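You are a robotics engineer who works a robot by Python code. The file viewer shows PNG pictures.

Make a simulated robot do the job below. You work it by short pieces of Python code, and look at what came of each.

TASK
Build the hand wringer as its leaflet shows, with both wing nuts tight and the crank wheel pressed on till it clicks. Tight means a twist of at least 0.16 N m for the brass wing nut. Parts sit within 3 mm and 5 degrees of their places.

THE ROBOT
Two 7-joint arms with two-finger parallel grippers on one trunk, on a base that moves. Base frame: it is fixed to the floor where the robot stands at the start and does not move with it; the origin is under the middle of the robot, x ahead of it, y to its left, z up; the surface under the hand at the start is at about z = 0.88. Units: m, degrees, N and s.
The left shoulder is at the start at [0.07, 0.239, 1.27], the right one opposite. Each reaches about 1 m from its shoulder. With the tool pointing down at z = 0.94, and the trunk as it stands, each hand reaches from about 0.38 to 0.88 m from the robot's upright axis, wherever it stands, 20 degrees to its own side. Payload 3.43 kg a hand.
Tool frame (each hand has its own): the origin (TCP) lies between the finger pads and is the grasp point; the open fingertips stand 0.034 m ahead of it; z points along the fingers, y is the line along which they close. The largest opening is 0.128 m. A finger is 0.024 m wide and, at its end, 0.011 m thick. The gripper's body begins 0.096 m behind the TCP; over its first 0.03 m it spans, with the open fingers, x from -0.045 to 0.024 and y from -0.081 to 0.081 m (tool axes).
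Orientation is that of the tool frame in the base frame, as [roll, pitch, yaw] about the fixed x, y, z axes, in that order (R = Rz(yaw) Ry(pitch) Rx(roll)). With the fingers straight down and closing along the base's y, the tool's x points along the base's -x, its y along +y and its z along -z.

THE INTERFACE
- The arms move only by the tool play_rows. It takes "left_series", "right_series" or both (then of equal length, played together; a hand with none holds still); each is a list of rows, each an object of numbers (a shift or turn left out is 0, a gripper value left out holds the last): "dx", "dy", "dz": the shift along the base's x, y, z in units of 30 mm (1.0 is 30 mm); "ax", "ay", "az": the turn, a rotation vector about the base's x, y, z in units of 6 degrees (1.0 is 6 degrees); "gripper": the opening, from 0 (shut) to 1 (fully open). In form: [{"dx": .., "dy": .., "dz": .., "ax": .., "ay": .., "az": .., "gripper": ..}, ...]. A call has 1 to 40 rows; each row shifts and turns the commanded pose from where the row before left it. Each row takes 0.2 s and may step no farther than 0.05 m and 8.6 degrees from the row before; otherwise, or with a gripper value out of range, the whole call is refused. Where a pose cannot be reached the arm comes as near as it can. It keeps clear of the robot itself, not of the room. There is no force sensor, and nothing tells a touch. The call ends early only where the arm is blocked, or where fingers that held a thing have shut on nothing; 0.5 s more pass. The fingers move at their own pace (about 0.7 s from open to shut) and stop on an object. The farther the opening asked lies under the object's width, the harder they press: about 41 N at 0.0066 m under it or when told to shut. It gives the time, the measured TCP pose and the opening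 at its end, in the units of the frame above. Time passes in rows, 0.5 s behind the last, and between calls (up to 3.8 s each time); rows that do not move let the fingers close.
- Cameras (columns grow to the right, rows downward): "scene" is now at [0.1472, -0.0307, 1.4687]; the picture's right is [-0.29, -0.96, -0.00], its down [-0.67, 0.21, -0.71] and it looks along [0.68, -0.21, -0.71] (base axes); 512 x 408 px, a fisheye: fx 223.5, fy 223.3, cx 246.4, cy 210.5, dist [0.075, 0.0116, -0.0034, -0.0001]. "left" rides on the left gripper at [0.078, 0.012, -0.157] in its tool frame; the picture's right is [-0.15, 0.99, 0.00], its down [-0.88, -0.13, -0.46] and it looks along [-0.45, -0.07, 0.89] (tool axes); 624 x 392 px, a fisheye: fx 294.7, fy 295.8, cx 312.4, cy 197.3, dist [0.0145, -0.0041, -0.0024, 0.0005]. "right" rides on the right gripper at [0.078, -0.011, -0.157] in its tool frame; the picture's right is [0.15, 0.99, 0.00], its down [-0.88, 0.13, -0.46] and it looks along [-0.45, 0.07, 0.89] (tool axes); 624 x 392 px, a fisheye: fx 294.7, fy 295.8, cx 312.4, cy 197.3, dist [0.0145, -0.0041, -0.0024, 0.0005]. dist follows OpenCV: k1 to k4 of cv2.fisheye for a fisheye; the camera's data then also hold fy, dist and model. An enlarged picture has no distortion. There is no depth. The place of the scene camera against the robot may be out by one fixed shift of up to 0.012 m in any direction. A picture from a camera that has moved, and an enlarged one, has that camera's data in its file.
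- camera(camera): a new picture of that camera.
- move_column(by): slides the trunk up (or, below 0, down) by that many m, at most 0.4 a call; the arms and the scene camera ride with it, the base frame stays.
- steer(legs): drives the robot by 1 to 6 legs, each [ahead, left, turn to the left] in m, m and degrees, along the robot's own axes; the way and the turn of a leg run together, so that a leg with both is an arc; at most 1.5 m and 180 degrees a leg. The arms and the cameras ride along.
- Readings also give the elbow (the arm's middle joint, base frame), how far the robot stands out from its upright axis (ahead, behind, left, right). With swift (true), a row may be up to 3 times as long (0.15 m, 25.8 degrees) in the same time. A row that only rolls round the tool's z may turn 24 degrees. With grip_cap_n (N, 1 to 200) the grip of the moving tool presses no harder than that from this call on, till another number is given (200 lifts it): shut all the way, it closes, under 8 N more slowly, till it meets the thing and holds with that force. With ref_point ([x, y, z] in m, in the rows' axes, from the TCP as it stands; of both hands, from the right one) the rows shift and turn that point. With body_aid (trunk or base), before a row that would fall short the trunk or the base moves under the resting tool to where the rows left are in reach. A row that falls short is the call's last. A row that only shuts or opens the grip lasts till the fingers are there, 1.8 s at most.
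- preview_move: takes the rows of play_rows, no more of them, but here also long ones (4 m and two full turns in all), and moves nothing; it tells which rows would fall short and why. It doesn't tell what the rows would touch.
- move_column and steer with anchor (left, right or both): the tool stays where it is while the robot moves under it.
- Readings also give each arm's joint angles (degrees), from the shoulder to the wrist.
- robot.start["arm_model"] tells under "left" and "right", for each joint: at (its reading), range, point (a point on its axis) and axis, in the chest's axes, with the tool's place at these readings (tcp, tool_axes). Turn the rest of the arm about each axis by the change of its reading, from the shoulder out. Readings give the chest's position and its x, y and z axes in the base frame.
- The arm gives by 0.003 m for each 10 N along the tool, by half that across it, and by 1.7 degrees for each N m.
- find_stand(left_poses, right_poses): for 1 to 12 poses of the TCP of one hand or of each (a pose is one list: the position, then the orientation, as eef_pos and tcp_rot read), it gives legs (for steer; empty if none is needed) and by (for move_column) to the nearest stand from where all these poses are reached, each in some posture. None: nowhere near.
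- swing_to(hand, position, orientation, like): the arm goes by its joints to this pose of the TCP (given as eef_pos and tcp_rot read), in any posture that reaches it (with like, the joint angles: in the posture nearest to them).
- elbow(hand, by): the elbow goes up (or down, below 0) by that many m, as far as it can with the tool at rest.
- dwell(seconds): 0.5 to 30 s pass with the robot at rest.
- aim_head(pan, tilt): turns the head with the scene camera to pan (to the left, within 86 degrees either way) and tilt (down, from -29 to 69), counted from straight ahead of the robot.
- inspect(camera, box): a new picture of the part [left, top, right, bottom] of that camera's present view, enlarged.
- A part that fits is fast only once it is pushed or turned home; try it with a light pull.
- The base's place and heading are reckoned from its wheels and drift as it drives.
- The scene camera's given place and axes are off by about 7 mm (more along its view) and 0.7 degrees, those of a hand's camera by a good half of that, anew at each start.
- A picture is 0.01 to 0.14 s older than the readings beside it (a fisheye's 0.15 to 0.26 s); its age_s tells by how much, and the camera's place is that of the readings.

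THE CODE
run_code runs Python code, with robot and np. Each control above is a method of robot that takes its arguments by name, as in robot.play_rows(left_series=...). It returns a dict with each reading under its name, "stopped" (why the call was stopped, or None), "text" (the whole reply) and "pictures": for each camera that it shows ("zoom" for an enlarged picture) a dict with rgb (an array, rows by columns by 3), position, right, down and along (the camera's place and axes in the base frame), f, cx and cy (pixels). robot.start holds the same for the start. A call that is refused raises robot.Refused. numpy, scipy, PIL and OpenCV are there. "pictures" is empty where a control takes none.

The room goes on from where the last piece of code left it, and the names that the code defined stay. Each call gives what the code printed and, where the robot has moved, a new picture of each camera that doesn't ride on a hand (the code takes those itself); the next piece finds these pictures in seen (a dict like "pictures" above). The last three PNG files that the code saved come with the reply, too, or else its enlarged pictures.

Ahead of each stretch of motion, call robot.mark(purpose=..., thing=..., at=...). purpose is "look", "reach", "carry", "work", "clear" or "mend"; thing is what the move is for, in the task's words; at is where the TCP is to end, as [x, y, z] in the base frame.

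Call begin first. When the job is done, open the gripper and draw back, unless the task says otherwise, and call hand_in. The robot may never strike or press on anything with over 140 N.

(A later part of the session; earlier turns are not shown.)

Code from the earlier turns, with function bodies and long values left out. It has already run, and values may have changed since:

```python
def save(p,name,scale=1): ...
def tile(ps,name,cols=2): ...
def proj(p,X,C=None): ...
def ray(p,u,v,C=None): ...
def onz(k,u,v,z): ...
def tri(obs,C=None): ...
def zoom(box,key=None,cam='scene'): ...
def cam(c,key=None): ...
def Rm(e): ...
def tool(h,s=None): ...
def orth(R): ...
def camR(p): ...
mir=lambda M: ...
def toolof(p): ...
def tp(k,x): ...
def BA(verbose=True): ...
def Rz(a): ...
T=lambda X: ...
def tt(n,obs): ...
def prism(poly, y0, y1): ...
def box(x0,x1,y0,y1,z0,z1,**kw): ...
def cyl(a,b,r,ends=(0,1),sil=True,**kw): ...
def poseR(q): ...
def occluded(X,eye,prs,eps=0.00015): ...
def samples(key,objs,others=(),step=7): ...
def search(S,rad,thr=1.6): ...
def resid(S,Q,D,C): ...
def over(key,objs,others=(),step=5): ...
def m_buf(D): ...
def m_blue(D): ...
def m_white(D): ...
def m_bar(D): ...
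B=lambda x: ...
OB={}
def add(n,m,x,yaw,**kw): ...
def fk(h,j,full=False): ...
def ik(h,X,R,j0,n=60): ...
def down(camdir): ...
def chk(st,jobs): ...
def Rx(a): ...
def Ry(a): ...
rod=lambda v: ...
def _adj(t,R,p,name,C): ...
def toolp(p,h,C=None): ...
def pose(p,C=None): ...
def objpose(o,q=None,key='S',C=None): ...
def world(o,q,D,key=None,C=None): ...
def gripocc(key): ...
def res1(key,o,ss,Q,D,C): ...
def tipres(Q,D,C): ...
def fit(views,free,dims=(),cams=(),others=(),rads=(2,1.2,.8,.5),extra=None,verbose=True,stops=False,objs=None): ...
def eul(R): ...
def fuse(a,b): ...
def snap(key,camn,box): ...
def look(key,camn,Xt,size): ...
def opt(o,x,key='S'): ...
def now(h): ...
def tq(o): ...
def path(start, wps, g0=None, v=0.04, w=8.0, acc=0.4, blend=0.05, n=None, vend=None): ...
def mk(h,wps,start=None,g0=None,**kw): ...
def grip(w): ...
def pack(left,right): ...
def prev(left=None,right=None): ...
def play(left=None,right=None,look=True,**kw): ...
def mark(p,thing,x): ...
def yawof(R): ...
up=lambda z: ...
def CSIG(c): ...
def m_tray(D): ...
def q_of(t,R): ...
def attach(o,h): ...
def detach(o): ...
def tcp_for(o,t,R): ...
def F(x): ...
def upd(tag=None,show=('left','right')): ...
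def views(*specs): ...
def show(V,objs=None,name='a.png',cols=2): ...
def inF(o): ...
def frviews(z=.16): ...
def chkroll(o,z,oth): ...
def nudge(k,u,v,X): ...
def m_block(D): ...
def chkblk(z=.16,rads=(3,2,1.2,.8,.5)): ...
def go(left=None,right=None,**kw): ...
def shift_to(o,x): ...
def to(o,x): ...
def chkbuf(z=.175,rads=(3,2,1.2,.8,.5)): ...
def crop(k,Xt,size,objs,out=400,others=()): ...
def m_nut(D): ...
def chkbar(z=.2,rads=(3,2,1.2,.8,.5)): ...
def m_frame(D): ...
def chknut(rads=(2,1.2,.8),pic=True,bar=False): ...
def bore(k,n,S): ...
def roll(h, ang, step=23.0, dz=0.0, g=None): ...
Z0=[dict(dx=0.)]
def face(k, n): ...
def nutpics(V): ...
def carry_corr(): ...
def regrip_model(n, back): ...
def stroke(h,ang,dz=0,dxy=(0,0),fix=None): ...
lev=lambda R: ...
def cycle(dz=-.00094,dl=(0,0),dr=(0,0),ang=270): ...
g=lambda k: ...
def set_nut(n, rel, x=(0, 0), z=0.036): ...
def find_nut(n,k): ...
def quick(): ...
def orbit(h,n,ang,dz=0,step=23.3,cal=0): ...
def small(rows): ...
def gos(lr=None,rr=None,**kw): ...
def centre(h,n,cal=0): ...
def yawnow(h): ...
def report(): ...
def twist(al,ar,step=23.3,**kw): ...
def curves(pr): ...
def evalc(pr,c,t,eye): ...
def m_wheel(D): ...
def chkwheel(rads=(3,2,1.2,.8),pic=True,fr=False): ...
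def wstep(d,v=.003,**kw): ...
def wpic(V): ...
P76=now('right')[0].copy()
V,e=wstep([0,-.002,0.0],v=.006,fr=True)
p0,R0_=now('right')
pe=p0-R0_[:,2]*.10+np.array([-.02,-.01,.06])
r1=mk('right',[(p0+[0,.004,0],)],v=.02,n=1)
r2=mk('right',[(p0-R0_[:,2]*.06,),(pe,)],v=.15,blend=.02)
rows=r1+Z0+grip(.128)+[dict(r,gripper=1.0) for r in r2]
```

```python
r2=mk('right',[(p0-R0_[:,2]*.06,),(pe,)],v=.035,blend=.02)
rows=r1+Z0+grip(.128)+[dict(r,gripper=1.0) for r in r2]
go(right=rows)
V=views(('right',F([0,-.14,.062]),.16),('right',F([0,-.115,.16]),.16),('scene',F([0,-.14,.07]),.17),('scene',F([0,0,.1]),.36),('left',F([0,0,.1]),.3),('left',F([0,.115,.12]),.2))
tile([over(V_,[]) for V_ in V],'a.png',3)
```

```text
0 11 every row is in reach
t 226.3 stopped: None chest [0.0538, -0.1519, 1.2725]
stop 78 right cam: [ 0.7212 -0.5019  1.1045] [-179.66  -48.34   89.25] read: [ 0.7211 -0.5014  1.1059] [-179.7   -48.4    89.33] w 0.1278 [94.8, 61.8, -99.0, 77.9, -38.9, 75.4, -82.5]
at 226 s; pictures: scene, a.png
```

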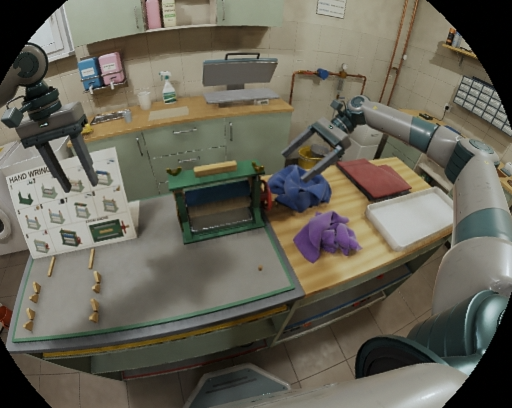

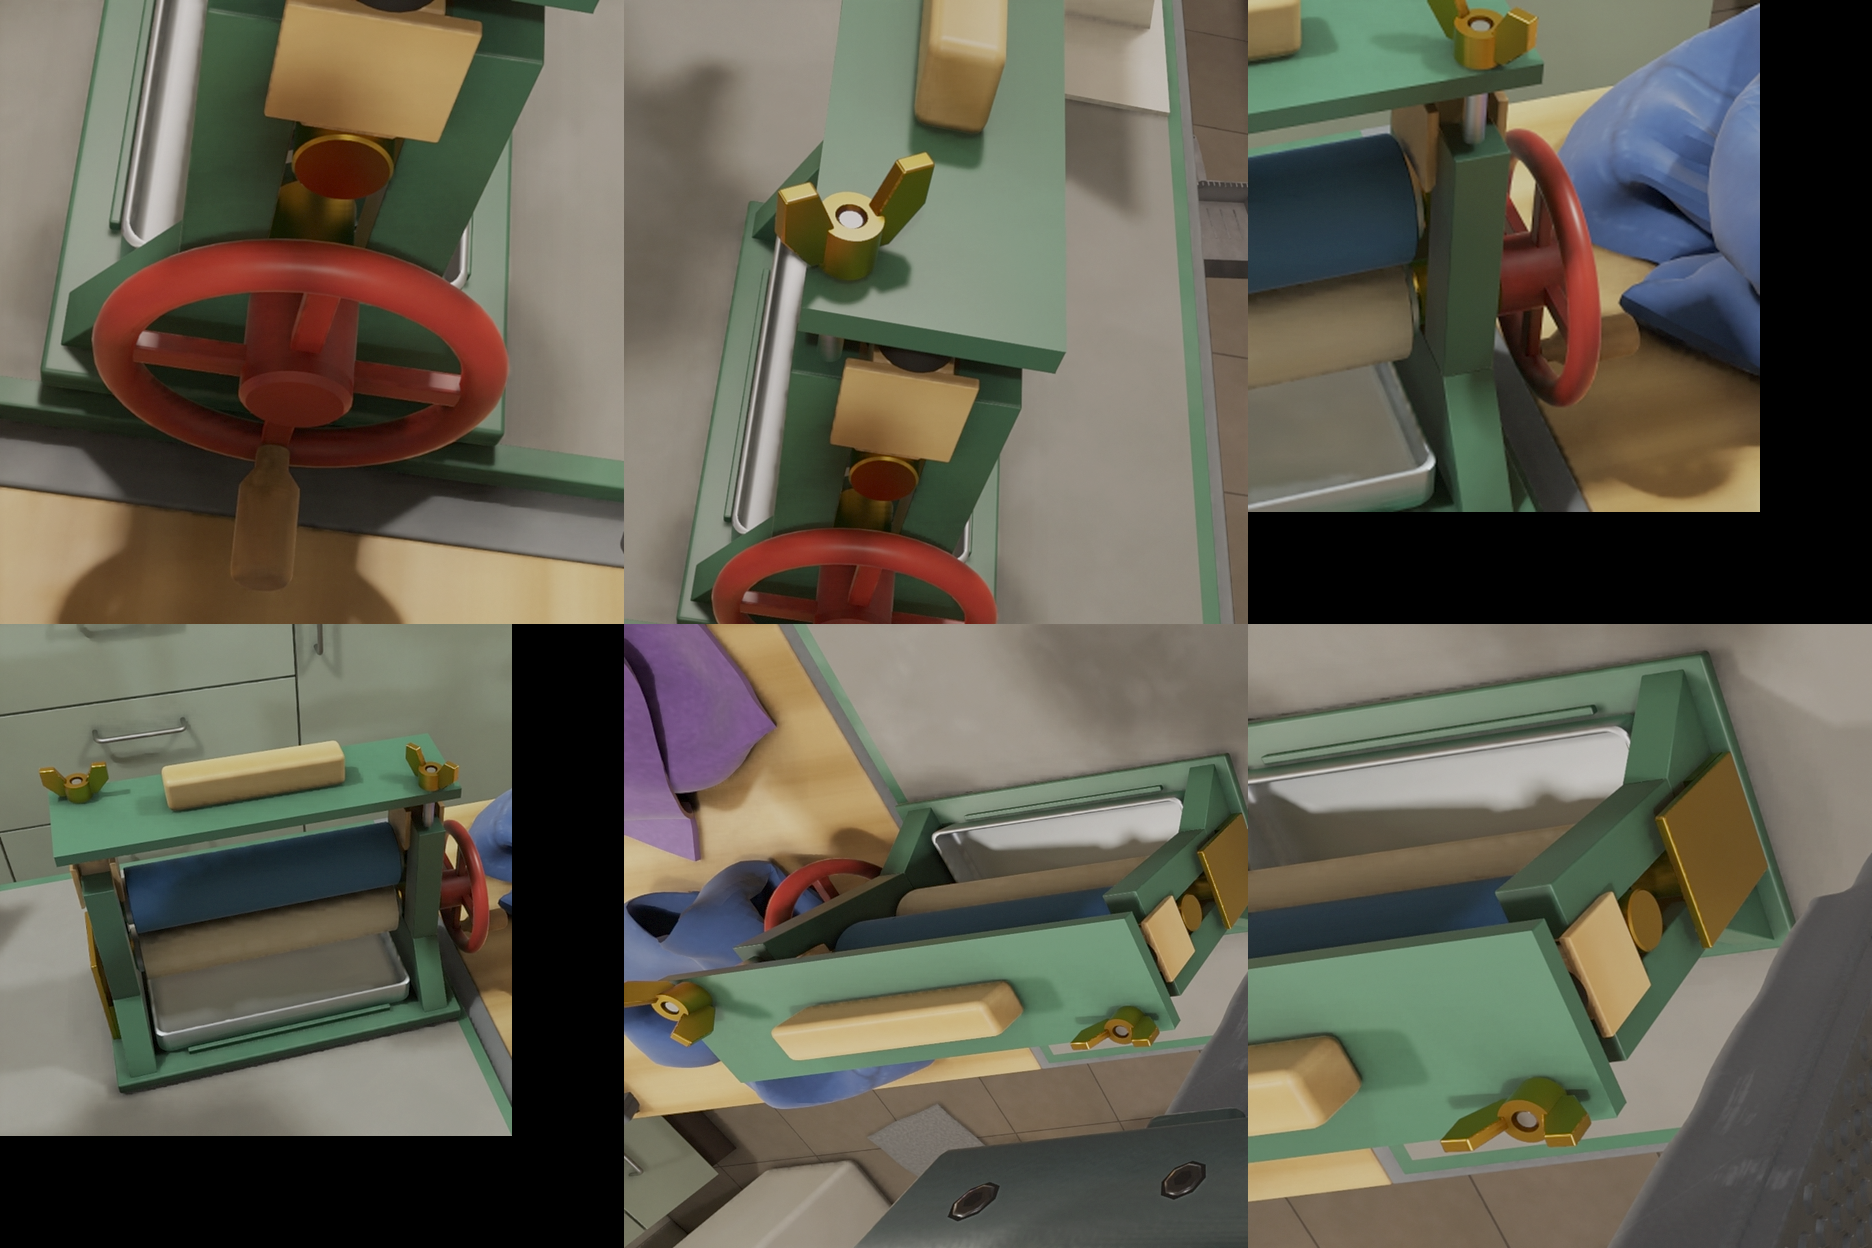

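```python
before={k:inF(k) for k in OB}
fit(V,{},objs=['frame','blk1','blk2','white','blue','bar','tray'],others=list(OB),stops=True,rads=(3,2,1.2,.8),verbose=False)
fit(V,{'wheel':[0,1,2],'bar':[0,1,2],'tray':[0,1],'nut1':[2,5],'nut2':[2,5],'blk1':[0,1,2],'blk2':[0,1,2]},objs=[k for k in OB if not k.startswith('buf')],others=list(OB),stops=True,rads=(2,1.2,.8,.5),verbose=False)
for k in OB: print(k,before[k],'->',inF(k))
z1=robot.inspect(camera='scene',box=[0,140,145,265])['pictures']['zoom']['rgb']
z2=robot.inspect(camera='scene',box=[75,195,140,255])['pictures']['zoom']['rgb']
tile([over(V[0],list(OB)),over(V[3],list(OB)),over(V[4],list(OB))],'a.png',3)
from PIL import Image
im=Image.new('RGB',(1800,900));im.paste(Image.fromarray(z1).resize((900,int(900*z1.shape[0]/z1.shape[1]))),(0,0));im.paste(Image.fromarray(z2).resize((900,int(900*z2.shape[0]/z2.shape[1]))),(900,0));im.save('b.png')
```

```text
frame (array([0., 0., 0.]), array([ 0.,  0., -0.])) -> (array([0., 0., 0.]), array([ 0.,  0., -0.]))
blk1 (array([ -1. , 115.4, 126.1]), array([-0.03,  0.44,  0.06])) -> (array([ -0.6, 115. , 128. ]), array([-0.03,  0.44,  0.06]))
blk2 (array([   0. , -114.7,  125.8]), array([-0.15, -0.75,  0.29])) -> (array([  -0.1, -114.7,  126.2]), array([-0.15, -0.75,  0.29]))
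bufR (array([  -0.4, -115. ,  163.2]), array([-0.01, -0.48, 15.15])) -> (array([  -0.4, -115. ,  163.2]), array([-0.01, -0.48, 15.15]))
bufL (array([ -0.9, 115.9, 163.5]), array([-0.13, -0.28, 15.22])) -> (array([ -0.9, 115.9, 163.5]), array([-0.13, -0.28, 15.22]))
blue (array([  0.1,   0.5, 110.2]), array([ 0.12, -0.15,  0.1 ])) -> (array([  0.1,   0.5, 110.2]), array([ 0.12, -0.15,  0.1 ]))
white (array([-0.5,  0.7, 62. ]), array([-0.1 , -0.32,  0.01])) -> (array([-0.5,  0.7, 62. ]), array([-0.1 , -0.32,  0.01]))
bar (array([  1.1,   0.3, 187. ]), array([0.05, 0.49, 0.02])) -> (array([  1. ,   0.3, 186.7]), array([0.05, 0.49, 0.02]))
tray (array([-0.2,  0.3,  0.1]), array([0.07, 0.53, 0.13])) -> (array([-0.5,  0.7,  0.1]), array([0.07, 0.53, 0.13]))
nut1 (array([ 25. , 114.8, 187.9]), array([-0.5 ,  0.34, 84.91])) -> (array([ 25. , 114.8, 187.8]), array([-0.5 ,  0.34, 84.98]))
nut2 (array([ -24.9, -115.2,  187.7]), array([-0.31,  0.36, 32.19])) -> (array([ -24.9, -115.2,  187.7]), array([-0.31,  0.36, 32.26]))
wheel (array([  -0.5, -135.1,   62.2]), array([ -0.07,  90.03, -89.99])) -> (array([  -0.6, -135. ,   62.1]), array([ -0.07,  90.03, -89.99]))
at 226 s; pictures: a.png, b.png
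```

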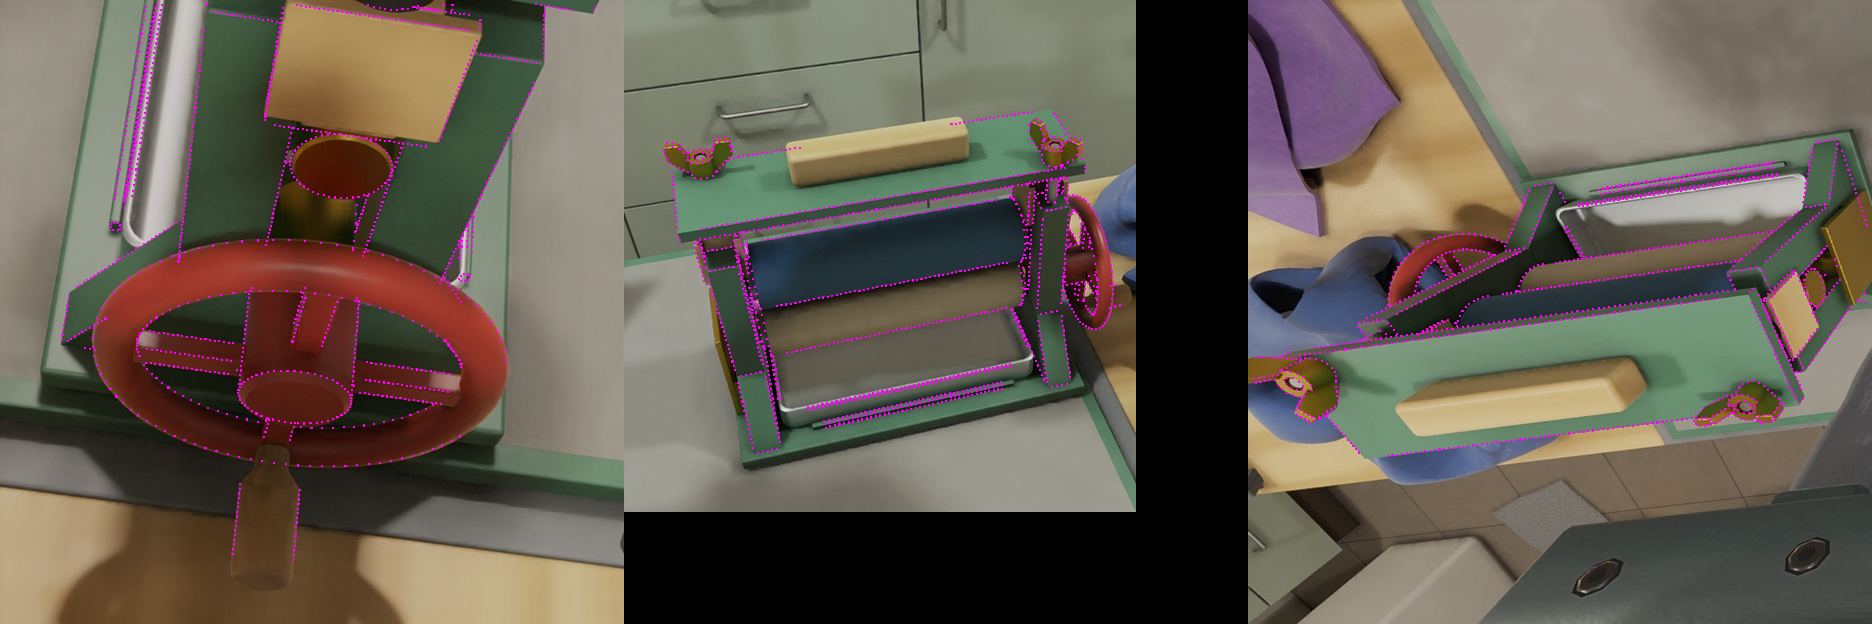

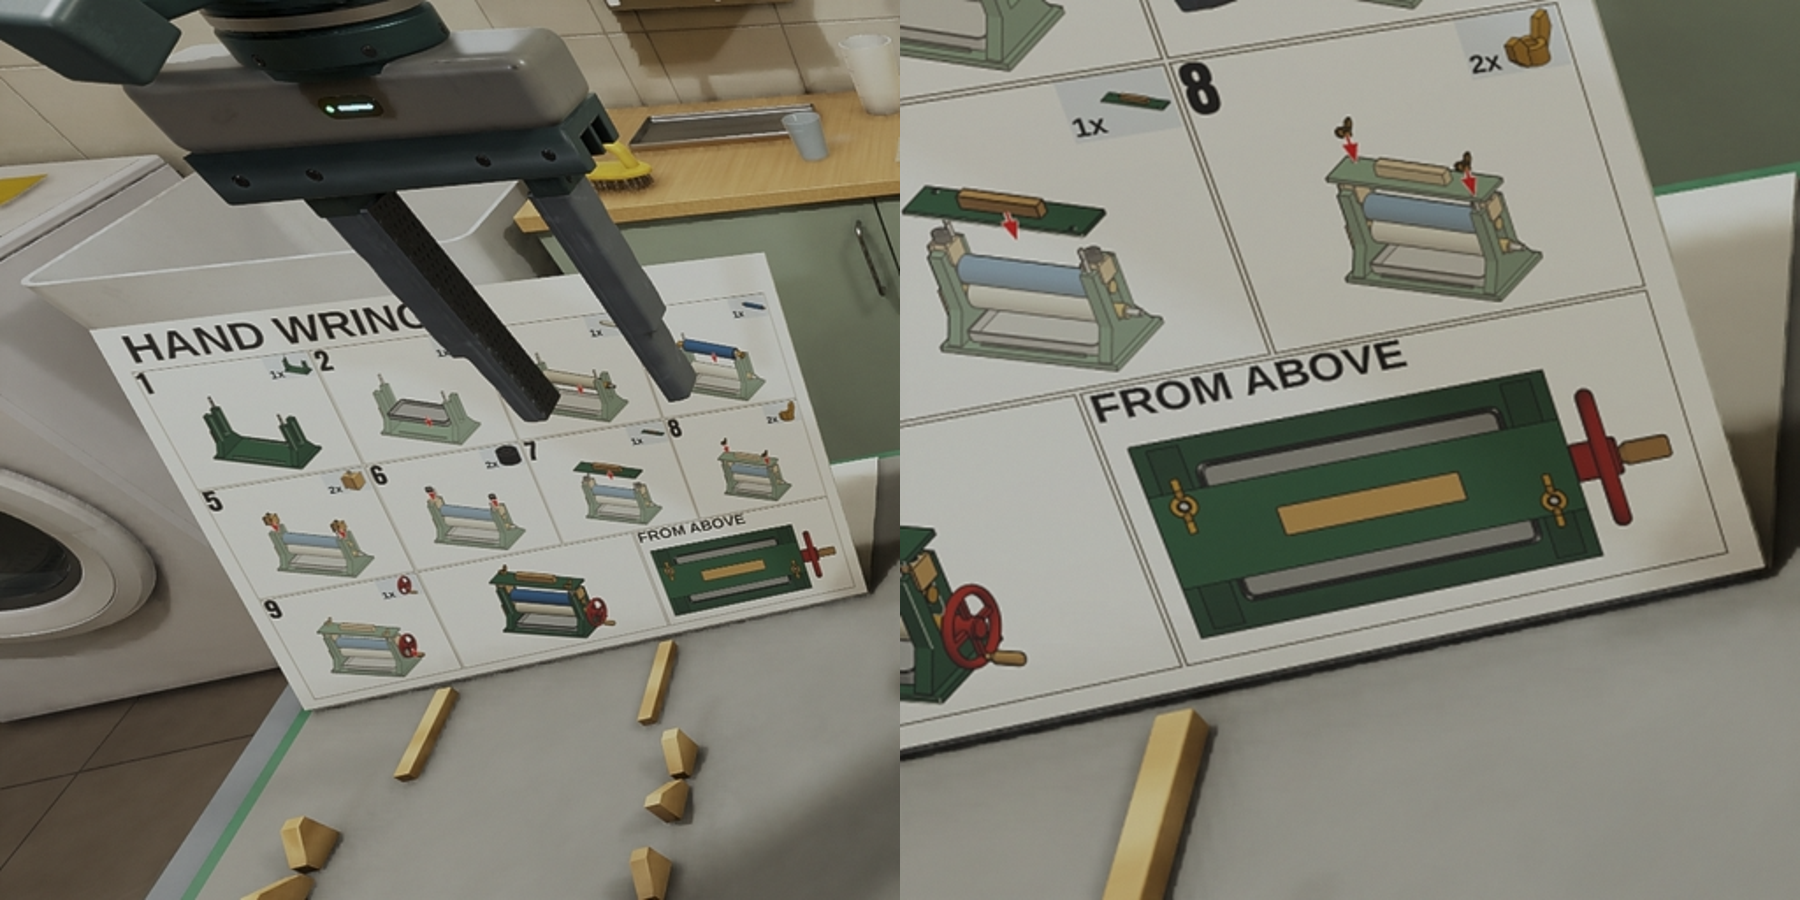

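```python
c=F([0,.115,.145])
V3=views(('left',c,.09),('scene',c,.09),('left',F([0,.115,.11]),.2),('scene',F([0,.1,.11]),.22))
fit(V3+V,{},objs=['frame','white','blue','bar'],others=list(OB),stops=True,rads=(2,1.2,.8),verbose=False)
fit(V3,{'blk1':[0,1,2]},objs=['frame','blue','blk1','bar'],others=list(OB),stops=True,rads=(2,1.2,.8,.5))
print(inF('blk1'))
tile([over(V3[0],list(OB)),over(V3[1],list(OB)),over(V3[1],[])],'a.png',3)
```

```text
n 1942 med 0.39
blk1 [ 0.7424 -0.1289  1.0293] [ -0.03   0.44 -14.8 ] sd [0.15 0.16 0.29]
left@78 [-0.   2.3  0.1  1.4 -1.1  2. ] sd [0.3 0.5 0.4 1.3 0.9 1.1]
scene@78 [-0.4  1.2 -0.5  0.4 -1.2  1.7] sd [1.4 1.2 0.7 1.2 1.7 2. ]
(array([ -0.7, 115.3, 129. ]), array([-0.03,  0.44,  0.06]))
at 226 s; pictures: a.png
```

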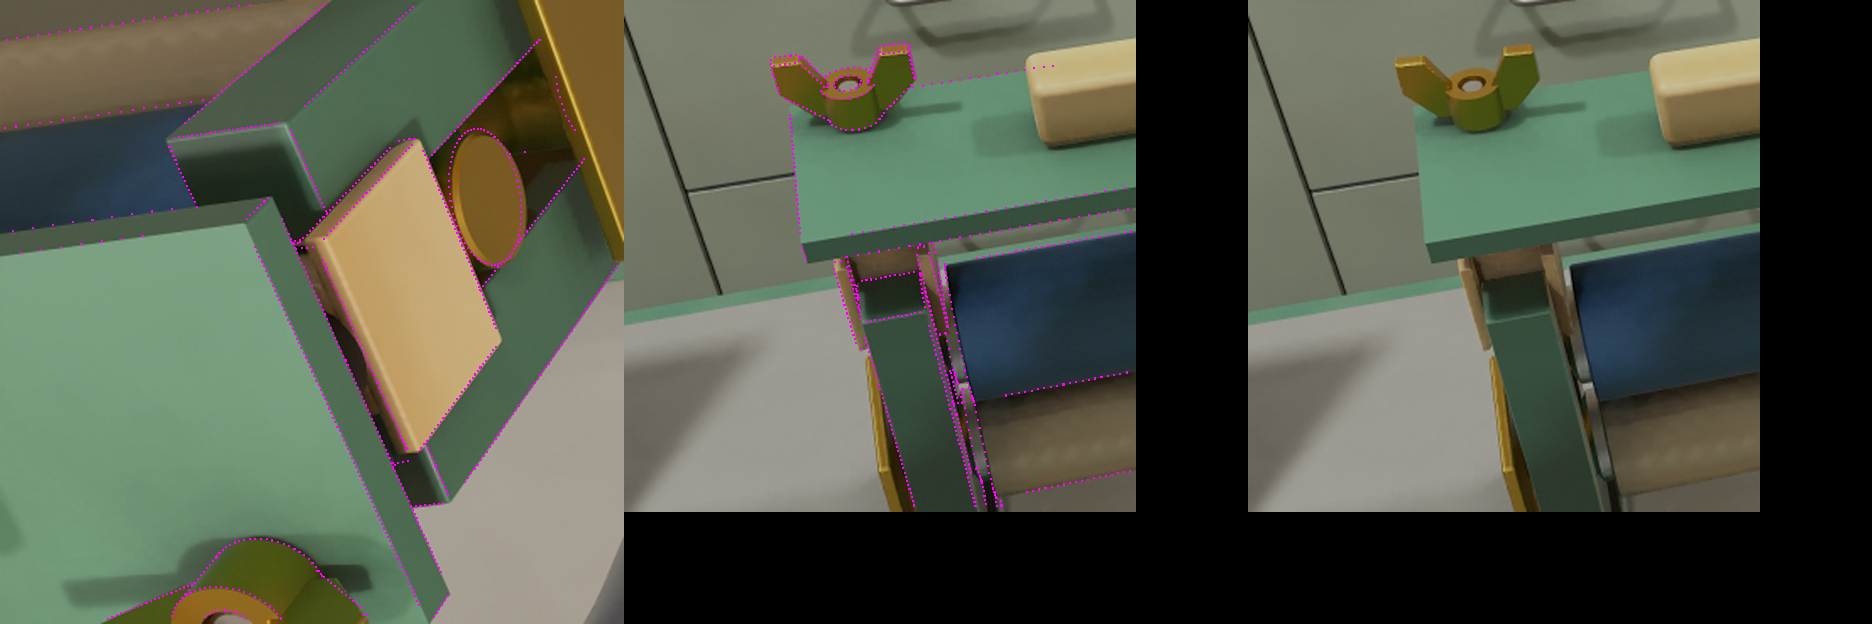

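```python
print(OB['blk1']['q'],OB['blk1'].get('sg'))
V4=views(('scene',F([-.02,.118,.145]),.05),('left',F([0,.128,.145]),.06),('right',F([0,.1,.145]),.09))
qa=np.array(OB['blk1']['q']).copy()
ims=[]
def pics_():
    return [crop(V4[0],F([-.02,.118,.145]),.05,['blk1','frame','bar'],620,list(OB)),crop(V4[1],F([0,.128,.145]),.06,['blk1','frame','bar','blue'],620,list(OB))]
A=pics_()
OB['blk1']['q']=qa.copy();OB['blk1']['q'][2]-=.0029;OB['blk1']['q'][1]-=.0015
fit(V3+V4[:2],{'blk1':[0,1,3]},objs=['frame','blue','blk1','bar'],others=list(OB),stops=True,rads=(2,1.2,.8,.5))
print(inF('blk1'))
Bq=pics_()
raw=[crop(V4[0],F([-.02,.118,.145]),.05,[],620,[]),crop(V4[1],F([0,.128,.145]),.06,[],620,[])]
tile([A[0],Bq[0],raw[0],A[1],Bq[1],raw[1]],'a.png',3)
```

```text
[  0.6852  -0.3134   1.0293  -0.0258   0.4445 -14.7999] [0.002, 0.002, 0.002, 0.3, 1, 0.5]
n 2736 med 0.44
blk1 [ 0.7435 -0.1305  1.0264] [  0.35   0.44 -14.8 ] sd [0.13 0.14 0.2 ]
left@78 [-0.1  2.3  0.2  1.5 -1.2  2.1] sd [0.3 0.4 0.3 1.  0.7 0.9]
scene@78 [-0.4  1.  -0.6  0.5 -1.3  2. ] sd [1.2 1.  0.6 1.  1.5 1.8]
(array([  0.4, 113.6, 126.1]), array([0.35, 0.44, 0.06]))
at 226 s; pictures: a.png
```

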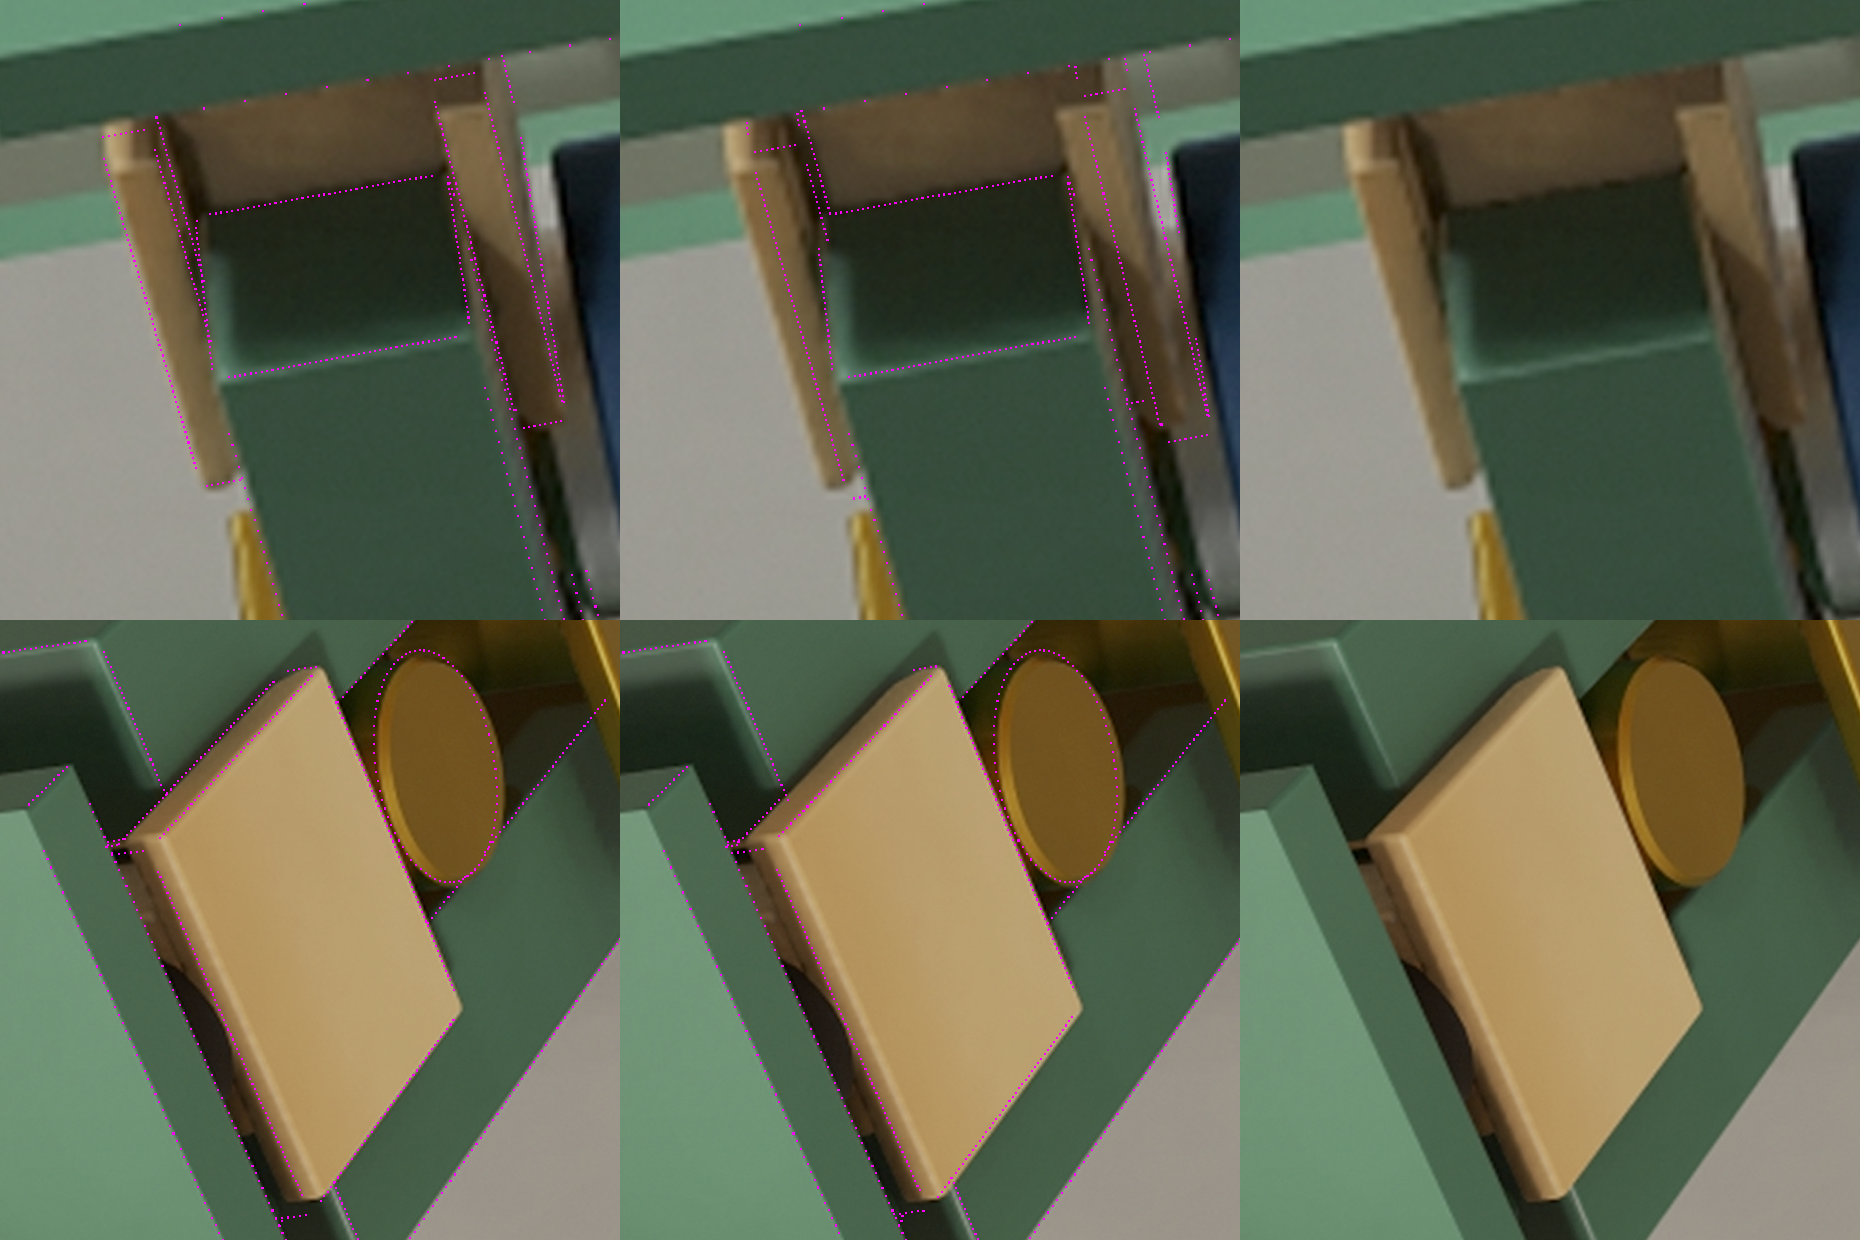

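```python
OB['blk1']['q']=qa.copy();OB['blk1']['q'][2]-=.0029
V5=views(('scene',F([-.02,-.115,.145]),.06))
print(inF('blk1'),inF('blk2'))
tile([crop(V4[0],F([-.02,.118,.145]),.05,['blk1','frame','bar'],900,list(OB)),crop(V5[0],F([-.02,-.115,.145]),.05,['blk2','frame','bar'],900,list(OB))],'a.png',2)
```

```text
(array([ -0.7, 115.3, 126.1]), array([-0.03,  0.44,  0.06])) (array([  -0.1, -114.7,  126.2]), array([-0.15, -0.75,  0.29]))
at 226 s; pictures: a.png
```

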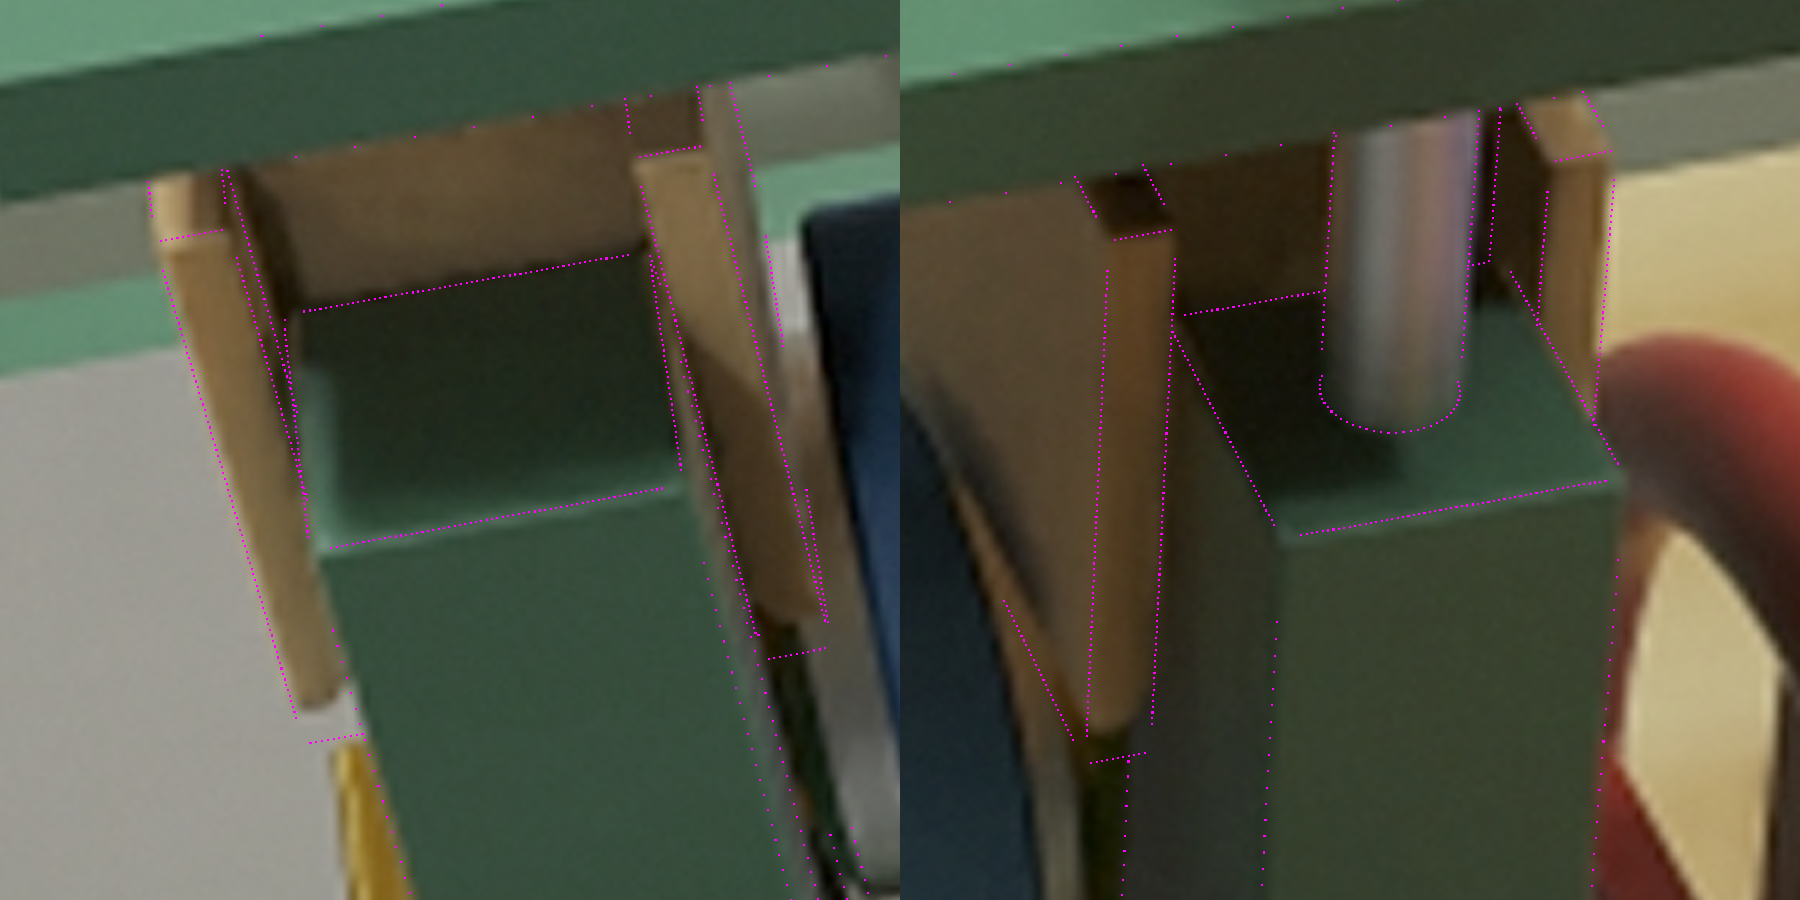

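Request:
hand_in()

```text
Handed in.
```

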